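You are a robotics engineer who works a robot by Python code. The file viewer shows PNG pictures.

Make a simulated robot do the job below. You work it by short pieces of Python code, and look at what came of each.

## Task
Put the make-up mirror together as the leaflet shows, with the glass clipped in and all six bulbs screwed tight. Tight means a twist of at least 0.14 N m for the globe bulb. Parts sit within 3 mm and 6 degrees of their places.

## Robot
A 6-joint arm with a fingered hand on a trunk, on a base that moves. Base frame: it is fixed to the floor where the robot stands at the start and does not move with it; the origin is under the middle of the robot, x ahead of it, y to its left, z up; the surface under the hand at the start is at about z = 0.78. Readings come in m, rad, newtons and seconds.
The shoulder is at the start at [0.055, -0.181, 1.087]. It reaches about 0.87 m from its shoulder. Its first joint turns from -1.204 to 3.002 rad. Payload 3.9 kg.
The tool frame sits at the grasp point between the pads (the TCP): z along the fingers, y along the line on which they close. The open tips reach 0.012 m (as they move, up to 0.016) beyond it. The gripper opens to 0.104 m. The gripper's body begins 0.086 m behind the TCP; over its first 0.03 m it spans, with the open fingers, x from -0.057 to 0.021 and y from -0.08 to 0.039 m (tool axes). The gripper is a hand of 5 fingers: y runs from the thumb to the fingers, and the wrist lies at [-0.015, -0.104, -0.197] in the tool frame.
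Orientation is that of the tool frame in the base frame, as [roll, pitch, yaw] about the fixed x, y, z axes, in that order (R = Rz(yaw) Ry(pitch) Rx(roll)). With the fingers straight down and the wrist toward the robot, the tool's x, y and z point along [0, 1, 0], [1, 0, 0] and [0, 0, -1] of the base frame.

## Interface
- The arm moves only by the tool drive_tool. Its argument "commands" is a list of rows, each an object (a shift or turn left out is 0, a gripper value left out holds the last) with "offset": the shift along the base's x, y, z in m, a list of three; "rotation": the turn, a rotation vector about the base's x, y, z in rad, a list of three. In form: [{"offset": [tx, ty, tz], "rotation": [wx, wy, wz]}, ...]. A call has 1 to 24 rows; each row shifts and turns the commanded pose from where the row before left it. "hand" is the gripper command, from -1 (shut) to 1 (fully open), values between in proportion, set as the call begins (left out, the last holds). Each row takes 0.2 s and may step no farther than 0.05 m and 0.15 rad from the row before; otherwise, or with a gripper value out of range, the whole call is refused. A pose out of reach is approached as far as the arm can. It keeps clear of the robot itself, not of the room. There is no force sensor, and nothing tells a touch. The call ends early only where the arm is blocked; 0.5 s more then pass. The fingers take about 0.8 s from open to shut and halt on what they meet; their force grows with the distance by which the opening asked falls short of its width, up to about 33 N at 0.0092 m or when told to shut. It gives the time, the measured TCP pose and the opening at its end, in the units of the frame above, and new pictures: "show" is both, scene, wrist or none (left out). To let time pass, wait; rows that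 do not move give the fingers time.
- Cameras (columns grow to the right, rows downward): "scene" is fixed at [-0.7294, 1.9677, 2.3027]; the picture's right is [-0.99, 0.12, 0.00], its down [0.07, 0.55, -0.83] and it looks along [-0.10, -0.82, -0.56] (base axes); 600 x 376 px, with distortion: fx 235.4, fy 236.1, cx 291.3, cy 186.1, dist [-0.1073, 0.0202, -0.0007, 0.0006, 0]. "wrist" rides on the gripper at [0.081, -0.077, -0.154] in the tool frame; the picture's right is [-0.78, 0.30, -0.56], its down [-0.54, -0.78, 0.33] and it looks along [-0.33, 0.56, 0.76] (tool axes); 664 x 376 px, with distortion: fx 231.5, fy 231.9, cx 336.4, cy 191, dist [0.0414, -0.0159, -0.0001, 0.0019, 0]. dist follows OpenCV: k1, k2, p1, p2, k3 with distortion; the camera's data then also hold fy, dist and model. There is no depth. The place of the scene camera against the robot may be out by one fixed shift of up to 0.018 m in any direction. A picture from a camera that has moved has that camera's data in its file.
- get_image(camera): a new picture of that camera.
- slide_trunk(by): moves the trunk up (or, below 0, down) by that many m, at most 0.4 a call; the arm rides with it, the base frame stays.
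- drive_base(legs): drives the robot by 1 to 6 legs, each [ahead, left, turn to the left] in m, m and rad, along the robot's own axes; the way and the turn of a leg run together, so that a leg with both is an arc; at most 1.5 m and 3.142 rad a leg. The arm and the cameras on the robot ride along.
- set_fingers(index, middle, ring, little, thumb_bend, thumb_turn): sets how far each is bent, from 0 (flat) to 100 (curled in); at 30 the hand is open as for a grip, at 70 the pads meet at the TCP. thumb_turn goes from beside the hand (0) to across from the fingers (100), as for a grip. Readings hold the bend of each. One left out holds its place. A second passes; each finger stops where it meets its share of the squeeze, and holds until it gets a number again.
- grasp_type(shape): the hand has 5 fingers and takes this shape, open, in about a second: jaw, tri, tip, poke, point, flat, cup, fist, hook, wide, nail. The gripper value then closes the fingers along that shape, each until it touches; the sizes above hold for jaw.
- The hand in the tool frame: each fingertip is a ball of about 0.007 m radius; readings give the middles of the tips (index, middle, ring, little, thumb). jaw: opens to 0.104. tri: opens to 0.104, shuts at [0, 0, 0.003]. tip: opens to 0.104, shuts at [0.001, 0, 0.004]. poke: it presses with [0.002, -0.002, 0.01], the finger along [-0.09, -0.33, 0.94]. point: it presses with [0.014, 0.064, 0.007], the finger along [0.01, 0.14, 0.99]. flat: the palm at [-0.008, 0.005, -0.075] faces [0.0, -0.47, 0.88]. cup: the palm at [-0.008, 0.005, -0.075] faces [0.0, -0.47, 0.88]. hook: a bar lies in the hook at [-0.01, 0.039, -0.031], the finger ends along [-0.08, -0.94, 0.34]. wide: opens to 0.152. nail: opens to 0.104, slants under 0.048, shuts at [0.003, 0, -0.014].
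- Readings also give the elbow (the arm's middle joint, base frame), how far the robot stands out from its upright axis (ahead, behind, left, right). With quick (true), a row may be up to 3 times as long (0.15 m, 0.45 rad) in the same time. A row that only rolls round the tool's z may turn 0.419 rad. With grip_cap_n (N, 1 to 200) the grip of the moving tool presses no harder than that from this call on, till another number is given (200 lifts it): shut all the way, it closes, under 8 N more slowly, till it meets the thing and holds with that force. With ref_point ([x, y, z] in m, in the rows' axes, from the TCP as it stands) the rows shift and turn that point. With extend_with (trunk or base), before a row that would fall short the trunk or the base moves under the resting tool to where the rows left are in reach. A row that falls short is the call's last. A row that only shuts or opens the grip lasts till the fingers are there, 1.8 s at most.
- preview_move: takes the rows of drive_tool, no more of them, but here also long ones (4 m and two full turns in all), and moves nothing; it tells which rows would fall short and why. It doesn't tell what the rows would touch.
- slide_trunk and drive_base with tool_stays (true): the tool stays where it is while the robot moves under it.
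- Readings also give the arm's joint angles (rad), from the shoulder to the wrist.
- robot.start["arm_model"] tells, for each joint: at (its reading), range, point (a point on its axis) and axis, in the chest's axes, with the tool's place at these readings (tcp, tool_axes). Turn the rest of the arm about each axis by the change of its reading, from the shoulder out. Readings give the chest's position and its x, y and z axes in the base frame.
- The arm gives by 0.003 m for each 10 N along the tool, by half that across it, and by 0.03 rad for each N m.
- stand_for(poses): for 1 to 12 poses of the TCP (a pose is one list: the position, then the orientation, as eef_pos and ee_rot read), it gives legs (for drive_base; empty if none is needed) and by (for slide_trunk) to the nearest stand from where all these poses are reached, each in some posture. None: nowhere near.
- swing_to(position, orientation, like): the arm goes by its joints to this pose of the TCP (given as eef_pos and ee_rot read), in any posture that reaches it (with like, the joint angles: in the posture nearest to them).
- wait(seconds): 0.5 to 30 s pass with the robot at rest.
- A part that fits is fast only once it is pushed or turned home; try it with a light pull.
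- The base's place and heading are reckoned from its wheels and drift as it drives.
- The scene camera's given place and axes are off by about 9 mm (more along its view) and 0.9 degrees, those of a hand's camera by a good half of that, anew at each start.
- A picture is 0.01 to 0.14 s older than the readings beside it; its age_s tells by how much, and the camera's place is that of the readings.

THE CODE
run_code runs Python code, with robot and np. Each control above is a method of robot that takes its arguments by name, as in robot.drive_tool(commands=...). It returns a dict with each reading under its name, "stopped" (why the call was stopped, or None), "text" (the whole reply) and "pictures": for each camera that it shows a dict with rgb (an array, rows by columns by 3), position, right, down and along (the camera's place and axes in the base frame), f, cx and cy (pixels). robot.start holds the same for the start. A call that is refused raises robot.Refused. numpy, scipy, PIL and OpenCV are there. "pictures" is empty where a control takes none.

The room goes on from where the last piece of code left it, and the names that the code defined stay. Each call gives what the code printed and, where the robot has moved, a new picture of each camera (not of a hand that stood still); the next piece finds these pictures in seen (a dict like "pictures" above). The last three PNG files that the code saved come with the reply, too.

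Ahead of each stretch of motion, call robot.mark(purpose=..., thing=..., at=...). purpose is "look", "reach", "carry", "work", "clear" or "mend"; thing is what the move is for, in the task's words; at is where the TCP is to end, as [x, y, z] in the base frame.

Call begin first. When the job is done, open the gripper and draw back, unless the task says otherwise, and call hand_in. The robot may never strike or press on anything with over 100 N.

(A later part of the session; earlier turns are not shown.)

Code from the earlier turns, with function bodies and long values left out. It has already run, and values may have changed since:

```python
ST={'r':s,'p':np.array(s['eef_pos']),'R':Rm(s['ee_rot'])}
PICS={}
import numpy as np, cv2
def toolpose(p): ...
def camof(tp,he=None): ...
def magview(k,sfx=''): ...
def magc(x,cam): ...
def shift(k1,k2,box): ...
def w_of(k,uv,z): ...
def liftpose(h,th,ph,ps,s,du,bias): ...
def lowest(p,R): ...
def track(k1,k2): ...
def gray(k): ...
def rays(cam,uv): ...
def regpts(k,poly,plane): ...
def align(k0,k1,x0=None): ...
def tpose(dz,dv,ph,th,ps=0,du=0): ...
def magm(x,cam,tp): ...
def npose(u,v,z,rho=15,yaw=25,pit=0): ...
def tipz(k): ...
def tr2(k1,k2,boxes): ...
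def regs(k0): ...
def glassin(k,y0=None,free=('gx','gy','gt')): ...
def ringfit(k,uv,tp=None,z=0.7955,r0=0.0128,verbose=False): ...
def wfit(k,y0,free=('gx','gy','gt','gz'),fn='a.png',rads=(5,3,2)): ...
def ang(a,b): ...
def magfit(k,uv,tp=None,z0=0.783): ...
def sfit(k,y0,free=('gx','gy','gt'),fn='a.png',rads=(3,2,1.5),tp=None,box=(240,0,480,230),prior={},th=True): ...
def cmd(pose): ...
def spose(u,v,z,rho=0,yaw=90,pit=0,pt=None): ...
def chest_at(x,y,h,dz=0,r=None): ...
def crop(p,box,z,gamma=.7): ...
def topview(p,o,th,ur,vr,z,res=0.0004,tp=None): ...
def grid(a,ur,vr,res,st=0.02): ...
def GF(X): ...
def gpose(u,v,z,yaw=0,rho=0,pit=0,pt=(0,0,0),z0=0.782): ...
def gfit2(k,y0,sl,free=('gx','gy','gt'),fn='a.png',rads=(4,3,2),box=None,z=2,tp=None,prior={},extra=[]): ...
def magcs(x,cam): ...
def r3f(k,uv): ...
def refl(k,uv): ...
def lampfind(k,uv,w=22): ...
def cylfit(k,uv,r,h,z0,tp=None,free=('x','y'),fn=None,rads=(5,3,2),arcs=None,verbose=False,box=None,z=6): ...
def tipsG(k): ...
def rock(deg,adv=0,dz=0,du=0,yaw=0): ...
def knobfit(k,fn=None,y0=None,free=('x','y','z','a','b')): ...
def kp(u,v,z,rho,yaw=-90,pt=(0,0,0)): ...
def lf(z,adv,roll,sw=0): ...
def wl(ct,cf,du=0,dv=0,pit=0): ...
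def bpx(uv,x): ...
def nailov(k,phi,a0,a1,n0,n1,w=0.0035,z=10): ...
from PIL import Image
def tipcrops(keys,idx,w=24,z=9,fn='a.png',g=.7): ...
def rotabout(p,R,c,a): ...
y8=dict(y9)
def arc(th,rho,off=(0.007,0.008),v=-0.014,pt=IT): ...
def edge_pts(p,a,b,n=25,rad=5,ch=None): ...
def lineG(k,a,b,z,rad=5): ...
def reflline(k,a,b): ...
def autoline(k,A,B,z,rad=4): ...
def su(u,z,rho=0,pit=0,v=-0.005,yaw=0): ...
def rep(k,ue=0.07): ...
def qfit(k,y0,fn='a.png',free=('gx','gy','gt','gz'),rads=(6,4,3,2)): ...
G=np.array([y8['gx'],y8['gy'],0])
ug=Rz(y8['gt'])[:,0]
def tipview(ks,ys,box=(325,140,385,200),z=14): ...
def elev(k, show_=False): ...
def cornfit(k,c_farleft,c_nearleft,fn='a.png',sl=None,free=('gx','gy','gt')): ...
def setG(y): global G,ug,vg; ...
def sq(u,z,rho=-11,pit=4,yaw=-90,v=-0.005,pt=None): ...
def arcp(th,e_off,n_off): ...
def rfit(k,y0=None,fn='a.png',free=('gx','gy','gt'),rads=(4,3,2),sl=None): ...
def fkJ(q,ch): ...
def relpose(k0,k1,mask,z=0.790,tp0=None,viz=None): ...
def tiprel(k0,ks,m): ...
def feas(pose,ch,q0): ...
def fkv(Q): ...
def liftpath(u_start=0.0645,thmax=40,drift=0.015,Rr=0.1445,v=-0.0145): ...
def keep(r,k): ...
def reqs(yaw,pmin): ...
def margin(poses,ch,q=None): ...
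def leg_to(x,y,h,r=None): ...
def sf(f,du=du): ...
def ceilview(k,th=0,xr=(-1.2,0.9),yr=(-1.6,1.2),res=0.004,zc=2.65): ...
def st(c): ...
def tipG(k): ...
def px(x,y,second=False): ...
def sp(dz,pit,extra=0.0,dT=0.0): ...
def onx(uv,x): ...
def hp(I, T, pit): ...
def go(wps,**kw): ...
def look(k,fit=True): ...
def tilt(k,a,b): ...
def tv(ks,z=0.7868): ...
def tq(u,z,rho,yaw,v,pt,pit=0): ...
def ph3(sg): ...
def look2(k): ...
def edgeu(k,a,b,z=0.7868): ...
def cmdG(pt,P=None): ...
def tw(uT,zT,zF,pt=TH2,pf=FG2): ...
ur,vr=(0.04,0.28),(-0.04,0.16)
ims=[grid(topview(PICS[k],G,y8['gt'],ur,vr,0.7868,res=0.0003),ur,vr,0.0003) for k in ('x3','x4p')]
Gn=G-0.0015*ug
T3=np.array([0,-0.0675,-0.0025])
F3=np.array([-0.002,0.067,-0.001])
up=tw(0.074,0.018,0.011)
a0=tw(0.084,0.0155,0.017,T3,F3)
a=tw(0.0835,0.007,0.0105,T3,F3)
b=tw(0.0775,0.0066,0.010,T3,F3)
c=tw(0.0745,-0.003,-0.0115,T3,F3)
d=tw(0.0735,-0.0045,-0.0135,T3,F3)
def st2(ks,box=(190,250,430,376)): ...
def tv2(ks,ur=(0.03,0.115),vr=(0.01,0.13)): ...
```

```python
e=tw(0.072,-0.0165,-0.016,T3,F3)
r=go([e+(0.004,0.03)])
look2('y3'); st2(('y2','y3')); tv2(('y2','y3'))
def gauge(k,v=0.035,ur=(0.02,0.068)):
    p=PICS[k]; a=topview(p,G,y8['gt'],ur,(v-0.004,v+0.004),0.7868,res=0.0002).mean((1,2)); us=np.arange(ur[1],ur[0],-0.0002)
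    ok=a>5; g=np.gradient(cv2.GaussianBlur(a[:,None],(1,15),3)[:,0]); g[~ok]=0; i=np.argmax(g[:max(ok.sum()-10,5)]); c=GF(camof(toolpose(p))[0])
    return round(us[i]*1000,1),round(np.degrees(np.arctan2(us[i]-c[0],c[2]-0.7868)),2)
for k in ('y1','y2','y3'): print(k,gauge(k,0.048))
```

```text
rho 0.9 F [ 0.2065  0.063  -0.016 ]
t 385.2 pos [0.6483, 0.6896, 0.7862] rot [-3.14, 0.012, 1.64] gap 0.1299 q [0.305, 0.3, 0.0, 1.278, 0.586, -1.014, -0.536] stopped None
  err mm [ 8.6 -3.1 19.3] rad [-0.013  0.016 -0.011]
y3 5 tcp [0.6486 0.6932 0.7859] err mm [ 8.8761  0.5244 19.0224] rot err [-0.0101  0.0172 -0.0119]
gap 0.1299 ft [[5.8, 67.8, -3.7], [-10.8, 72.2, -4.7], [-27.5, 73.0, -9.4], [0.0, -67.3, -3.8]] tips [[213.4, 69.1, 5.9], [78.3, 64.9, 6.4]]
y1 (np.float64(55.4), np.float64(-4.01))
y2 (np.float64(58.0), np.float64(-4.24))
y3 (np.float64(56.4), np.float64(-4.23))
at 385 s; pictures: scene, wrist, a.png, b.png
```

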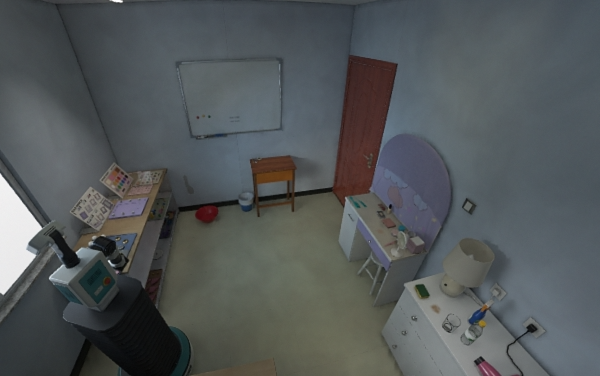

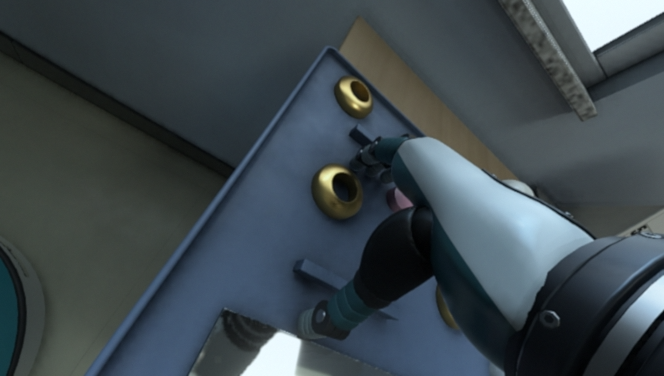

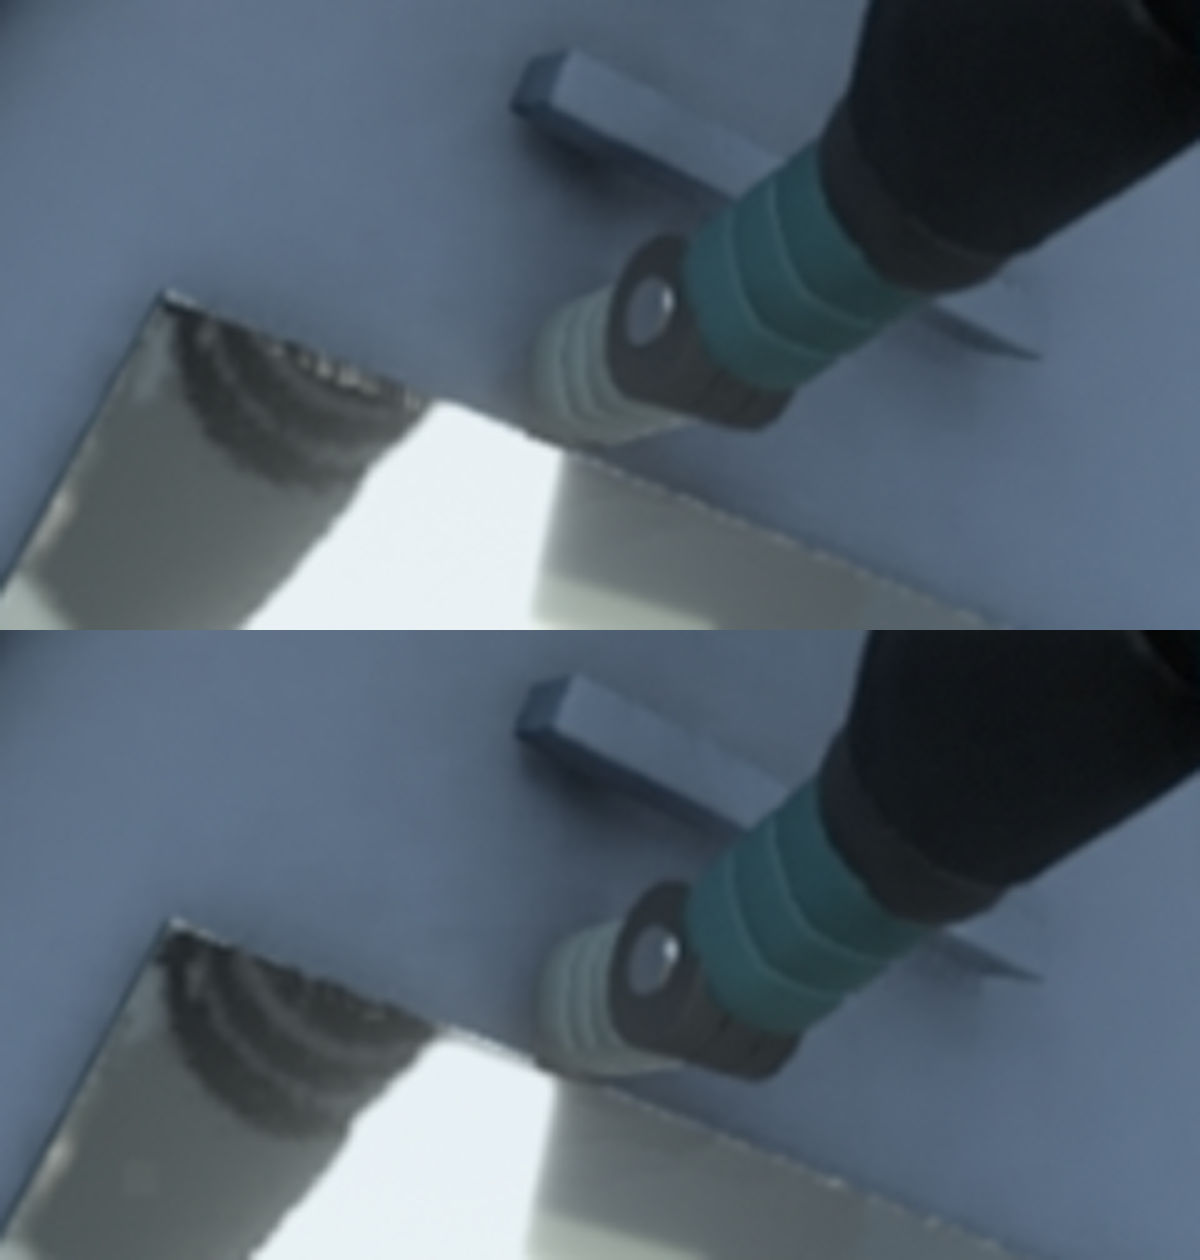

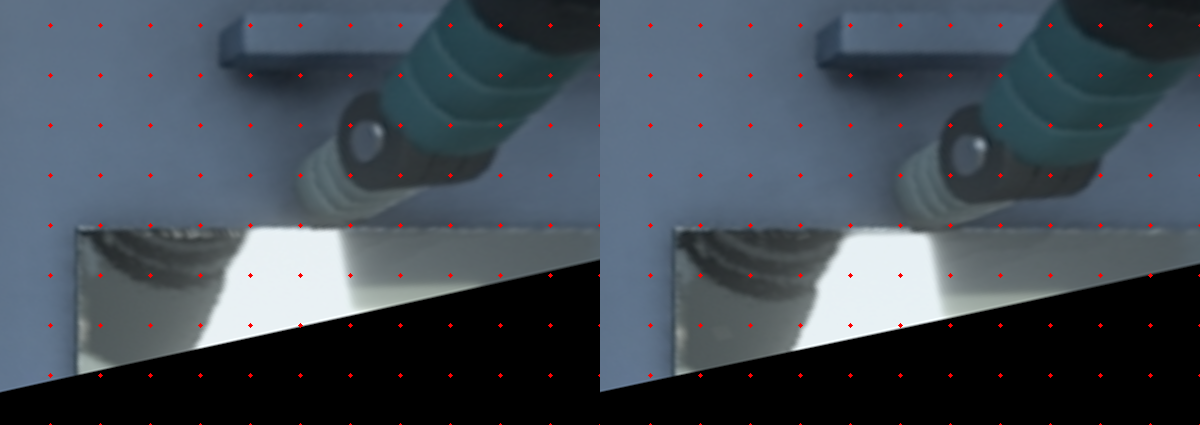

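```python
e=tw(0.072,-0.0168,-0.0175,T3,F3)
r=go([e+(0.004,0.03)],hand=0.785)
look2('y4'); st2(('y3','y4')); tv2(('y3','y4')); print(gauge('y4',0.048))
```

```text
rho 0.3 F [ 0.2065  0.063  -0.0175]
t 385.9 pos [0.6511, 0.69, 0.7846] rot [3.137, 0.008, 1.645] gap 0.1364 q [0.309, 0.298, 0.0, 1.267, 0.597, -1.004, -0.546] stopped None
  err mm [11.4 -2.7 18.6] rad [-0.008  0.001 -0.006]
y4 5 tcp [0.6515 0.6935 0.7828] err mm [11.8092  0.8343 16.8343] rot err [-0.0043  0.0036 -0.008 ]
gap 0.1364 ft [[5.8, 73.9, -7.0], [-11.0, 75.8, -6.6], [-28.1, 75.2, -9.6], [-0.2, -71.6, -6.0]] tips [[222.4, 69.4, 6.5], [76.9, 64.5, 5.2]]
(np.float64(59.8), np.float64(-3.72))
at 386 s; pictures: scene, wrist, a.png, b.png
```

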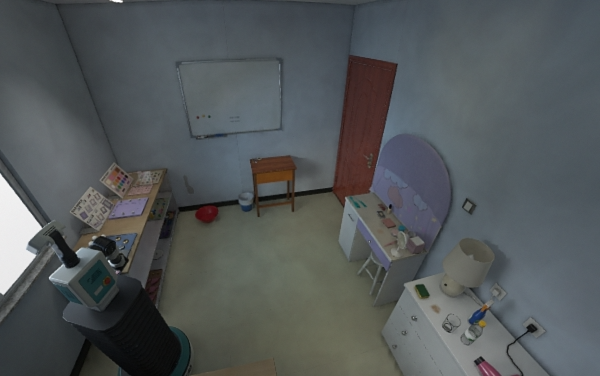

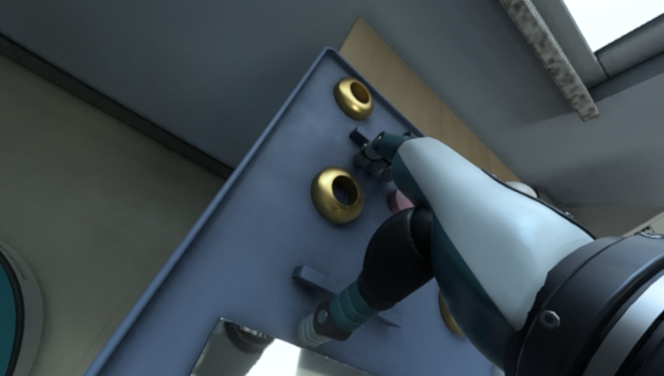

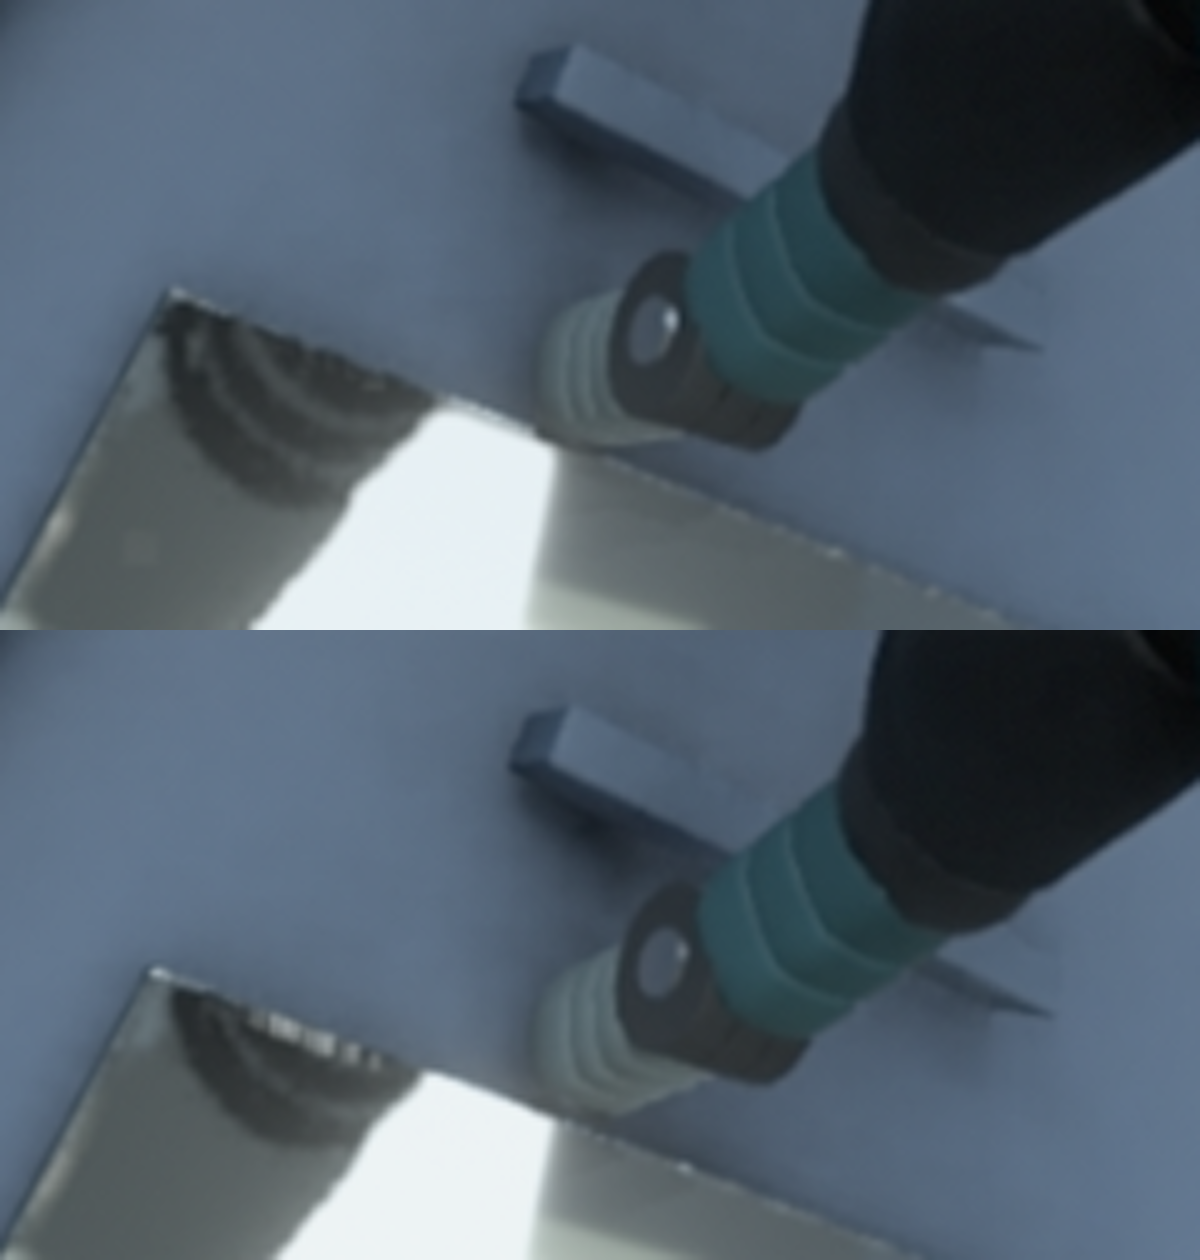

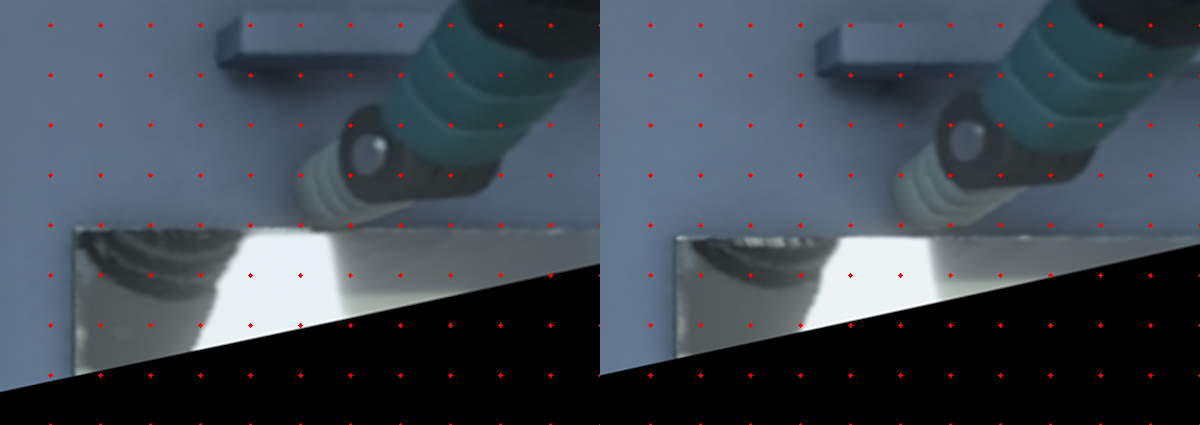

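```python
e=tw(0.072,0.000,-0.0145,T3,F3)
r=go([e+(0.003,0.025)])
look2('y5'); st2(('y4','y5')); tv2(('y4','y5')); print(gauge('y5',0.048))
```

```text
rho -5.5 F [ 0.2057  0.063  -0.0145]
t 387.4 pos [0.6447, 0.6898, 0.7862] rot [-3.093, 0.007, 1.645] gap 0.1335 q [0.321, 0.29, 0.0, 1.274, 0.55, -1.068, -0.52] stopped None
  err mm [ 5.6 -2.8 10.3] rad [-0.003 -0.049 -0.006]
y5 5 tcp [0.6447 0.6927 0.7858] err mm [5.5892 0.0959 9.9309] rot err [ 0.0014 -0.0489 -0.0075]
gap 0.1335 ft [[5.4, 73.0, -5.6], [-12.2, 76.7, -7.3], [-28.1, 75.2, -9.6], [0.3, -65.1, -3.4]] tips [[214.9, 68.7, 4.4], [76.8, 64.7, 8.8]]
(np.float64(54.2), np.float64(-5.92))
at 387 s; pictures: scene, wrist, a.png, b.png
```

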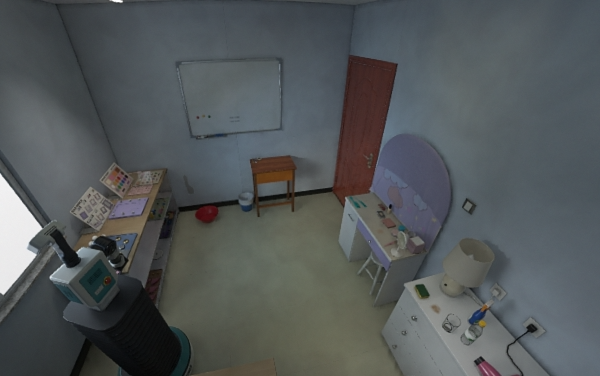

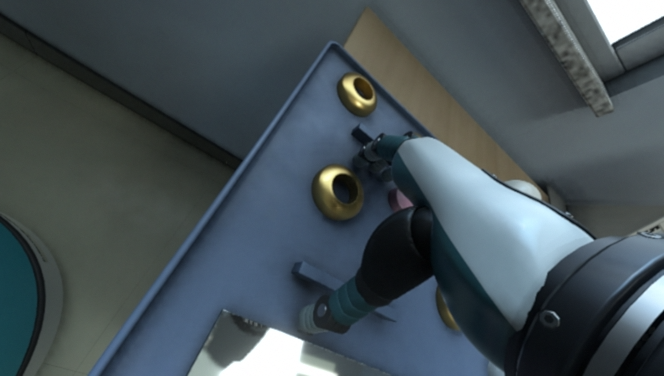

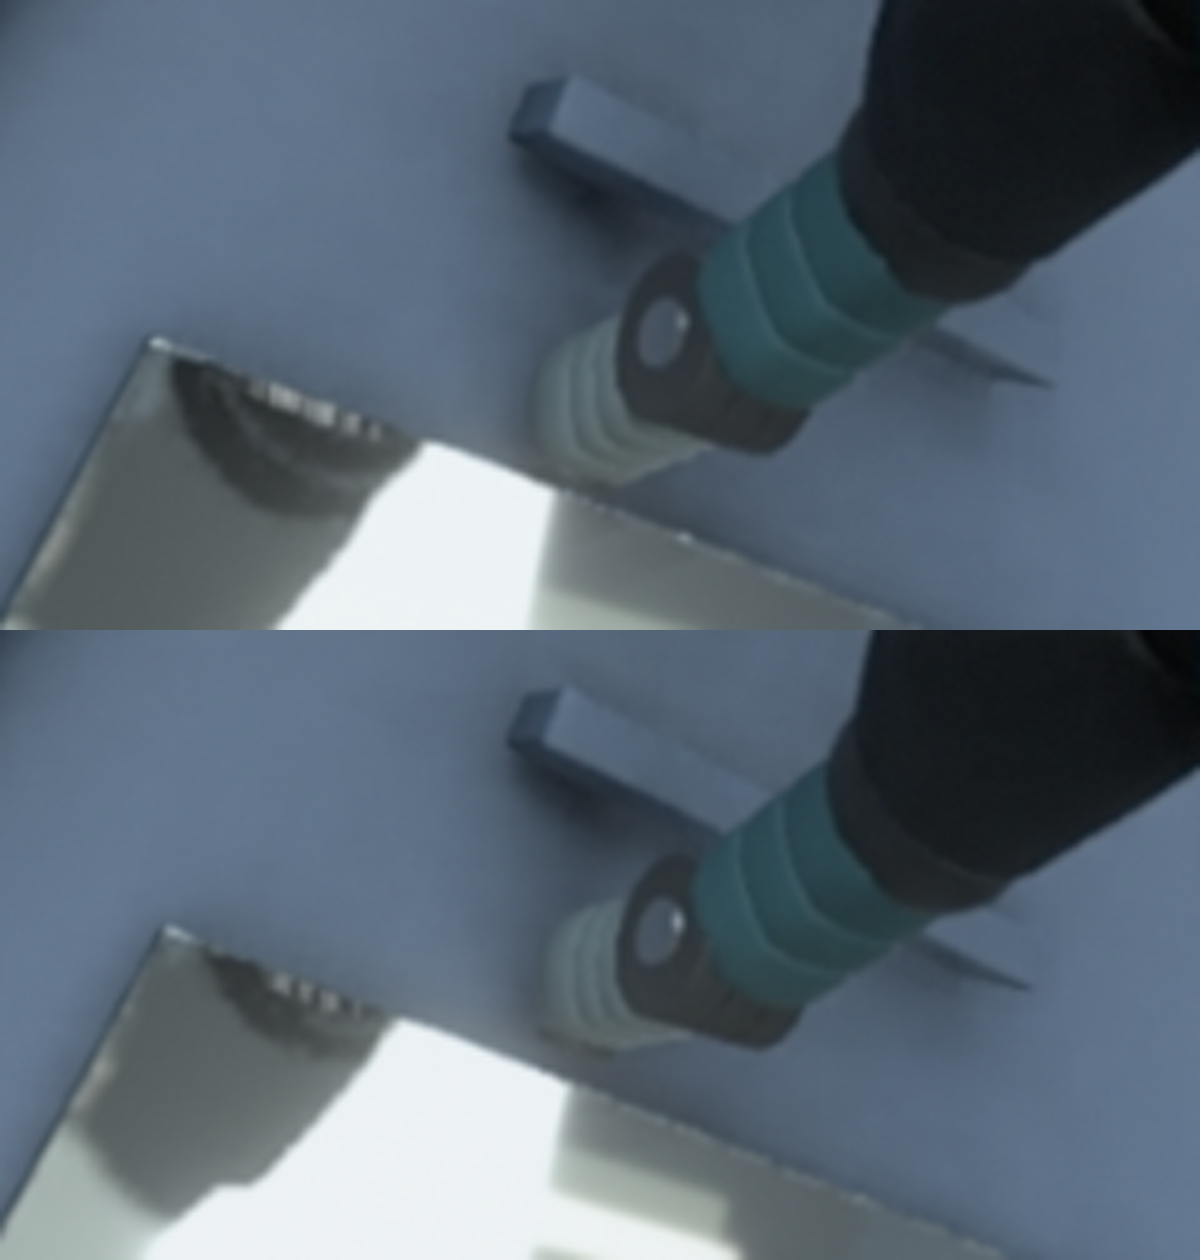

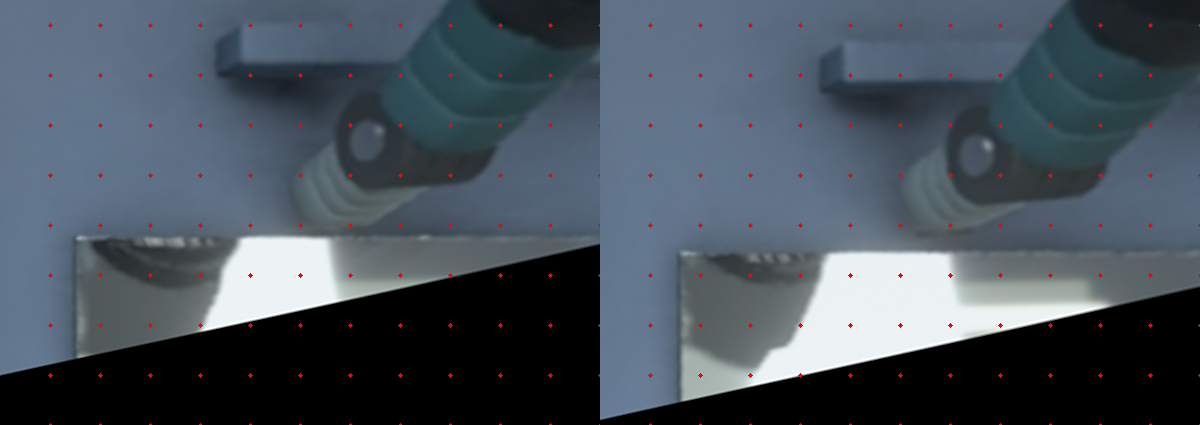

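```python
r=robot.wait(seconds=1.0); ST['r']=r; print(r['text'])
look2('y6'); st2(('y5','y6')); tv2(('y5','y6'))
```

```text
time: 388.4
eef_pos: [0.6443, 0.6897, 0.7862]
ee_rot: [-3.099, 0.012, 1.645]
finger_gap: 0.138
shape: wide
bend: [21.0, 20.0, 19.0, 9.0, 0.0, 100.0]
fingertips: [[0.0056, 0.0733, -0.0072], [-0.0111, 0.0768, -0.0082], [-0.0281, 0.0752, -0.0096], [-0.0442, 0.0722, -0.0312], [-0.001, -0.0765, -0.0084]]
joint angles: [0.314, 0.291, 0.0, 1.281, 0.548, -1.061, -0.518]
elbow: [0.2926, 0.8468, 1.0231]
trunk travel left (down, up): [-0.42, 0.037]
robot x, y, heading: [0.2413, 1.1498, -0.288]
stands out: [0.611, 0.311, 0.284, 0.416]
chest position: [0.2112, 1.1559, 1.316]
chest axes: [[0.9577, -0.2879, -0.003], [0.2879, 0.9577, 0.0021], [0.0022, -0.0028, 1.0]]
y6 5 tcp [0.6453 0.6916 0.7862] err mm [ 6.1393 -1.048  10.2857] rot err [-0.0066 -0.0524 -0.0085]
gap 0.138 ft [[5.6, 73.3, -7.2], [-11.1, 76.8, -8.2], [-28.1, 75.2, -9.6], [-1.0, -76.5, -8.4]] tips [[215.7, 67.7, 6.5], [66.1, 62.5, 14.5]]
at 388 s; pictures: scene, wrist, a.png, b.png
```

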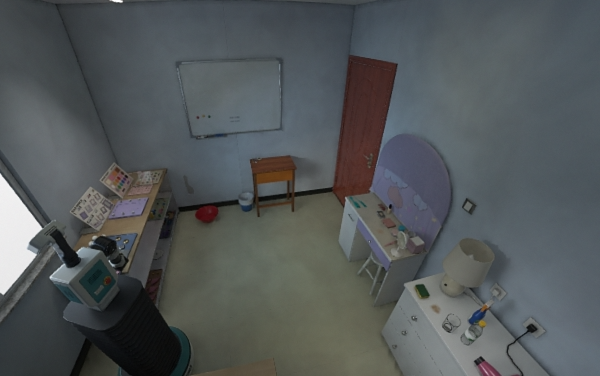

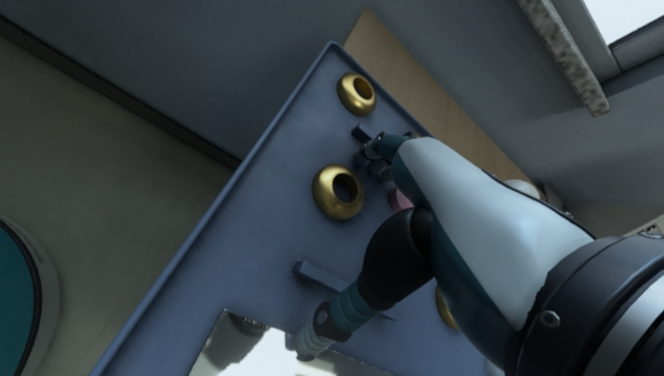

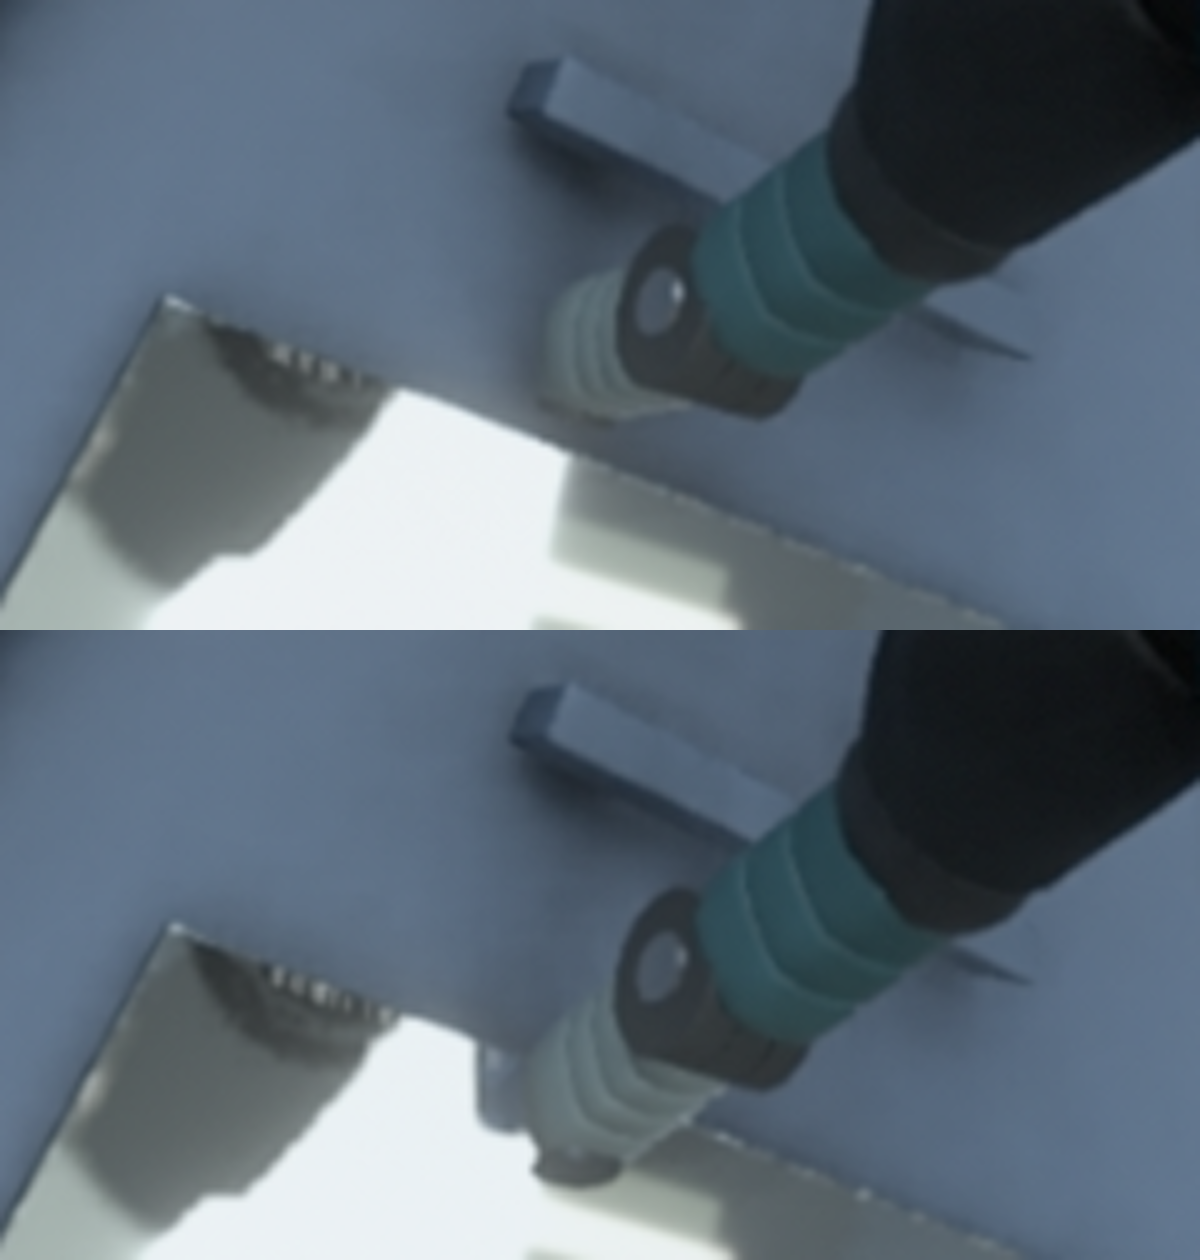

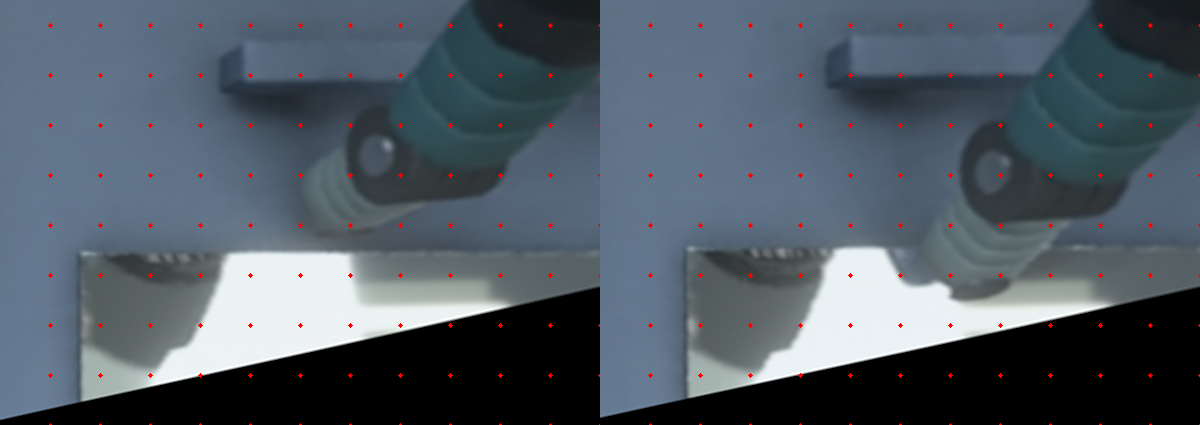

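```python
print(edgeu('y6',(335,350),(365,364)),edgeu('y5',(275,330),(300,340)))
Gn=G-0.005*ug; setG(dict(gx=Gn[0],gy=Gn[1],gt=y8['gt']))
T4=np.array([0,-0.0735,-0.0065]); F4=np.array([-0.002,0.073,-0.005])
print(cmdG(T4),cmdG(F4))
up=tw(0.0715,0.017,0.012,T4,F4); a0=tw(0.085,0.016,0.017,T4,F4)
robot.mark(purpose='mend',thing='glass',at=[float(x) for x in a0[0]])
r=go([up+(0.012,0.1)])
r=go([a0+(0.01,0.1)],hand=0.737)
print(r['bend'],r['fingertips'])
r=robot.set_fingers(little=float(r['bend'][3])); ST['r']=r; print(r['shape'],r['bend'])
look2('z1'); st2(('z1',)); tv2(('z1',))
```

```text
[[ 66.   34.1 786.8]
 [ 65.7   6.3 786.8]] [[ 64.6  80.6 786.8]
 [ 64.5  62.5 786.8]]
[0.0714 0.065  0.0046] [ 0.2171  0.063  -0.0111]
rho -1.4 F [0.2179 0.063  0.012 ]
rho 1.0 F [0.2315 0.063  0.017 ]
t 389.3 pos [0.6422, 0.6909, 0.7935] rot [-3.119, -0.004, 1.652] gap 0.1348 q [0.288, 0.312, 0.0, 1.333, 0.59, -1.072, -0.51] stopped None
  err mm [ 2.2 -1.8 -0.1] rad [ 0.004 -0.001  0.001]
t 390.2 pos [0.6559, 0.6935, 0.7962] rot [3.121, 0.001, 1.649] gap 0.1306 q [0.307, 0.298, 0.0, 1.312, 0.599, -1.031, -0.527] stopped None
  err mm [ 2.2 -0.3  0.5] rad [-0.001 -0.004 -0.002]
[22.0, 22.0, 20.0, 12.0, 0.0, 100.0] [[0.0063, 0.0713, -0.0044], [-0.0108, 0.0737, -0.0056], [-0.0272, 0.0743, -0.0086], [-0.0443, 0.0699, -0.0289], [0.0005, -0.0742, -0.0056]]
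fingers [22.0, 22.0, 20.0, 12.0, 0.0, 100.0]
z1 5 tcp [0.6558 0.6944 0.7968] err mm [2.0226 0.5703 1.1576] rot err [ 0.0034 -0.0007 -0.0027]
gap 0.1311 ft [[6.3, 71.3, -4.4], [-10.8, 73.7, -5.6], [-27.2, 74.3, -8.6], [-0.2, -73.5, -6.8]] tips [[229.0, 70.7, 19.0], [84.2, 64.6, 18.8]]
at 391 s; pictures: scene, wrist, a.png, b.png
```

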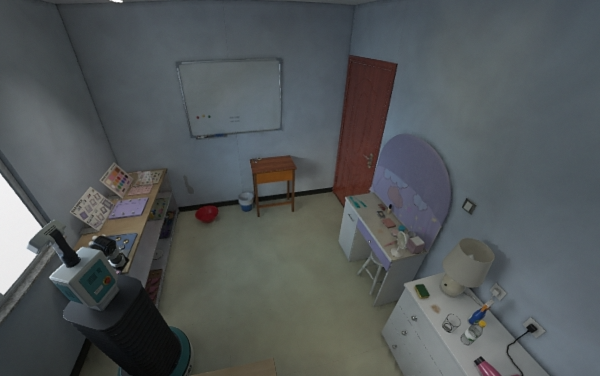

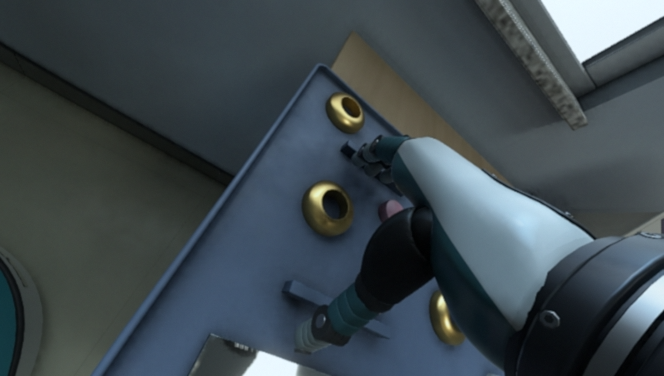

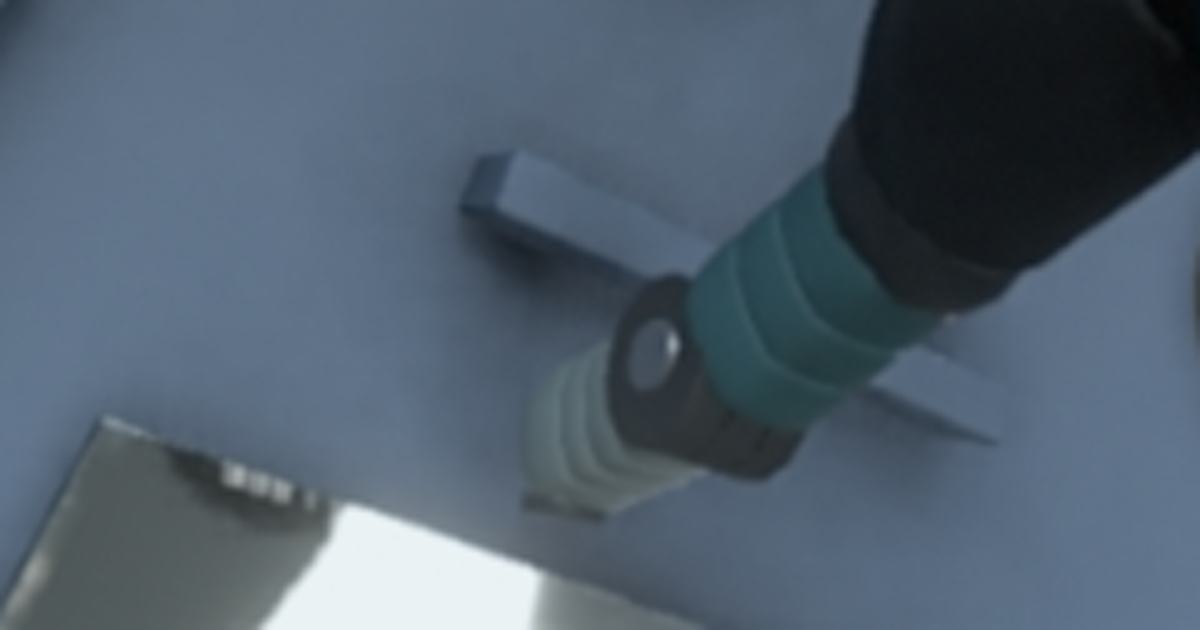

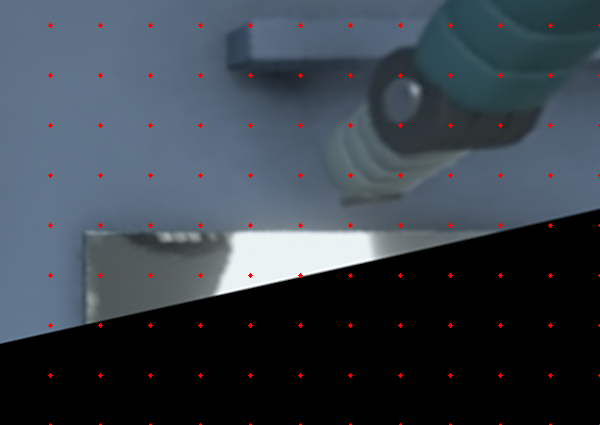

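```python
a=tw(0.083,0.0045,0.010,T4,F4); b=tw(0.0775,0.0035,0.009,T4,F4); c=tw(0.074,-0.006,-0.014,T4,F4); d=tw(0.067,-0.0065,-0.015,T4,F4)
robot.mark(purpose='mend',thing='glass',at=[float(x) for x in d[0]])
r=go([a+(0.007,0.1),b+(0.003,0.1),c+(0.005,0.03),d+(0.0025,0.03)])
look2('z2'); st2(('z1','z2')); tv2(('z1','z2')); print(gauge('z2',0.048))
```

```text
rho 2.7 F [0.2294 0.063  0.01  ]
rho 2.7 F [0.2239 0.063  0.009 ]
rho -2.5 F [ 0.2203  0.063  -0.014 ]
rho -2.7 F [ 0.2133  0.063  -0.015 ]
t 393.5 pos [0.6465, 0.6914, 0.7835] rot [-3.137, 0.012, 1.649] gap 0.128 q [0.295, 0.3, 0.0, 1.288, 0.586, -1.018, -0.538] stopped None
  err mm [11.2 -0.9 15.1] rad [-0.009 -0.044 -0.002]
z2 5 tcp [0.6464 0.6941 0.7827] err mm [11.0629  1.7578 14.3422] rot err [-0.0049 -0.0422 -0.0041]
gap 0.128 ft [[5.8, 73.4, -7.4], [-9.8, 76.0, -8.4], [-27.2, 74.3, -8.6], [0.0, -70.3, -5.8]] tips [[221.9, 70.6, 6.1], [78.1, 65.4, 5.5]]
(np.float64(60.0), np.float64(-3.97))
at 394 s; pictures: scene, wrist, a.png, b.png
```

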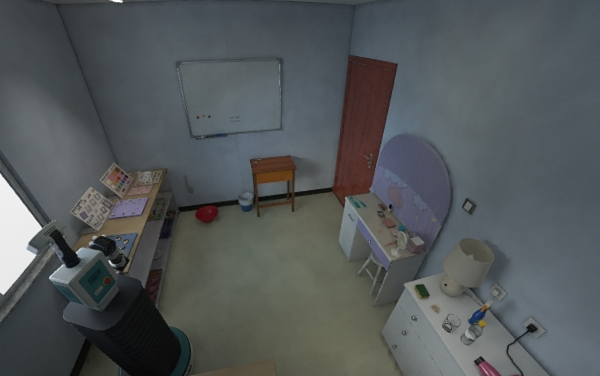

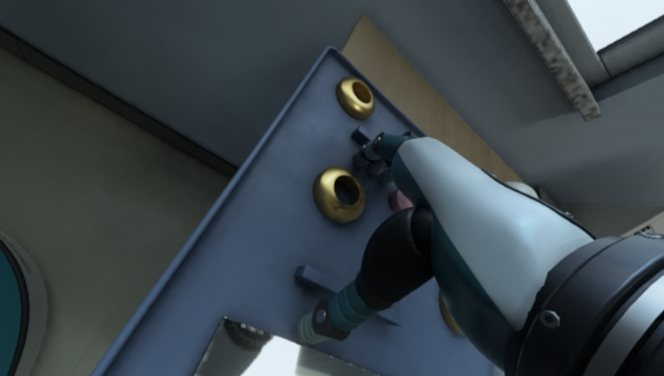

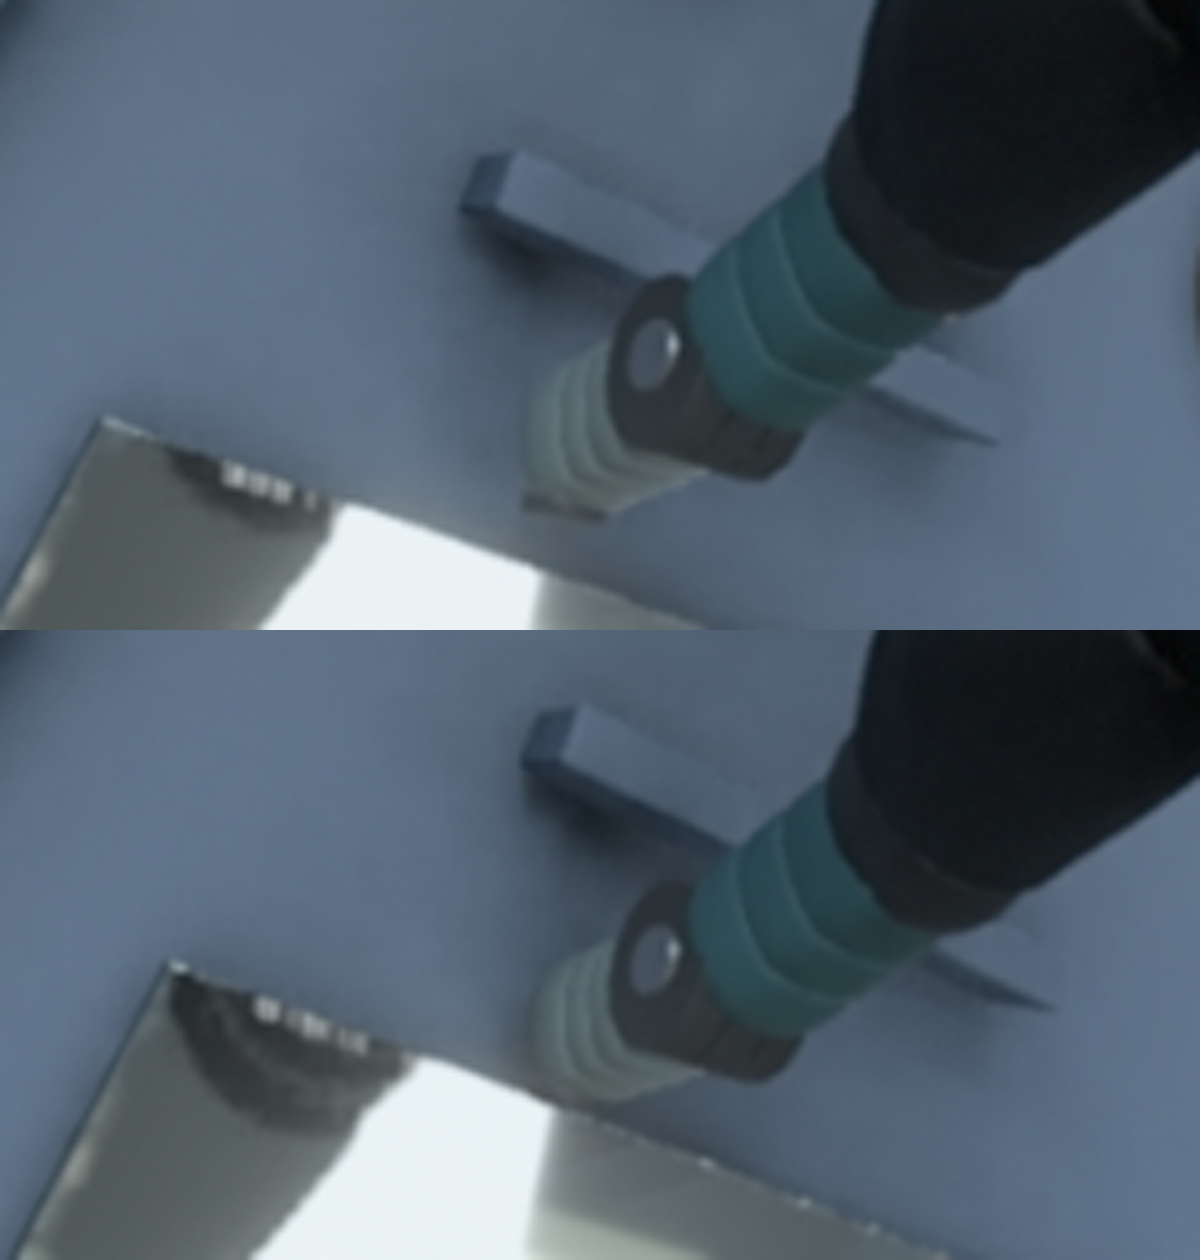

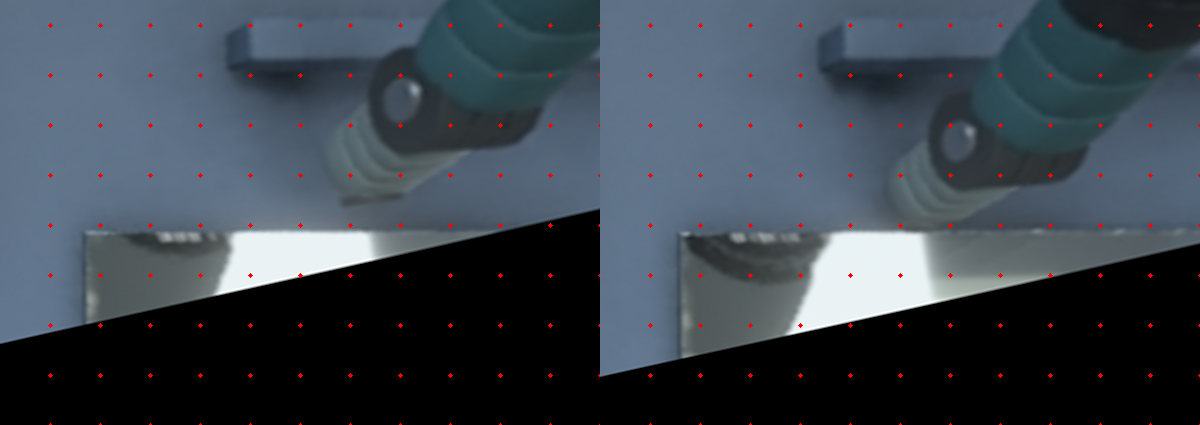

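```python
e=tw(0.0635,-0.0065,-0.0155,T4,F4); f=tw(0.063,0.002,-0.0155,T4,F4)
r=go([e+(0.002,0.03),f+(0.001,0.012)])
look2('z3'); st2(('z2','z3')); tv2(('z2','z3')); print(gauge('z3',0.048))
```

```text
rho -2.9 F [ 0.2097  0.063  -0.0155]
rho -6.3 F [ 0.2085  0.063  -0.0155]
t 395.1 pos [0.6404, 0.691, 0.786] rot [-3.104, 0.013, 1.648] gap 0.1254 q [0.298, 0.298, 0.0, 1.293, 0.562, -1.054, -0.524] stopped None
  err mm [ 9.8 -0.9 13.6] rad [-0.007 -0.073 -0.002]
z3 5 tcp [0.6408 0.6922 0.7831] err mm [10.1941  0.2879 10.7372] rot err [-0.0014 -0.0701 -0.006 ]
gap 0.1254 ft [[5.4, 74.8, -7.4], [-9.9, 80.5, -9.9], [-27.2, 74.3, -8.6], [-0.1, -65.2, -2.0]] tips [[217.7, 68.7, 4.0], [77.6, 64.0, 4.2]]
(np.float64(54.4), np.float64(-5.85))
at 395 s; pictures: scene, wrist, a.png, b.png
```

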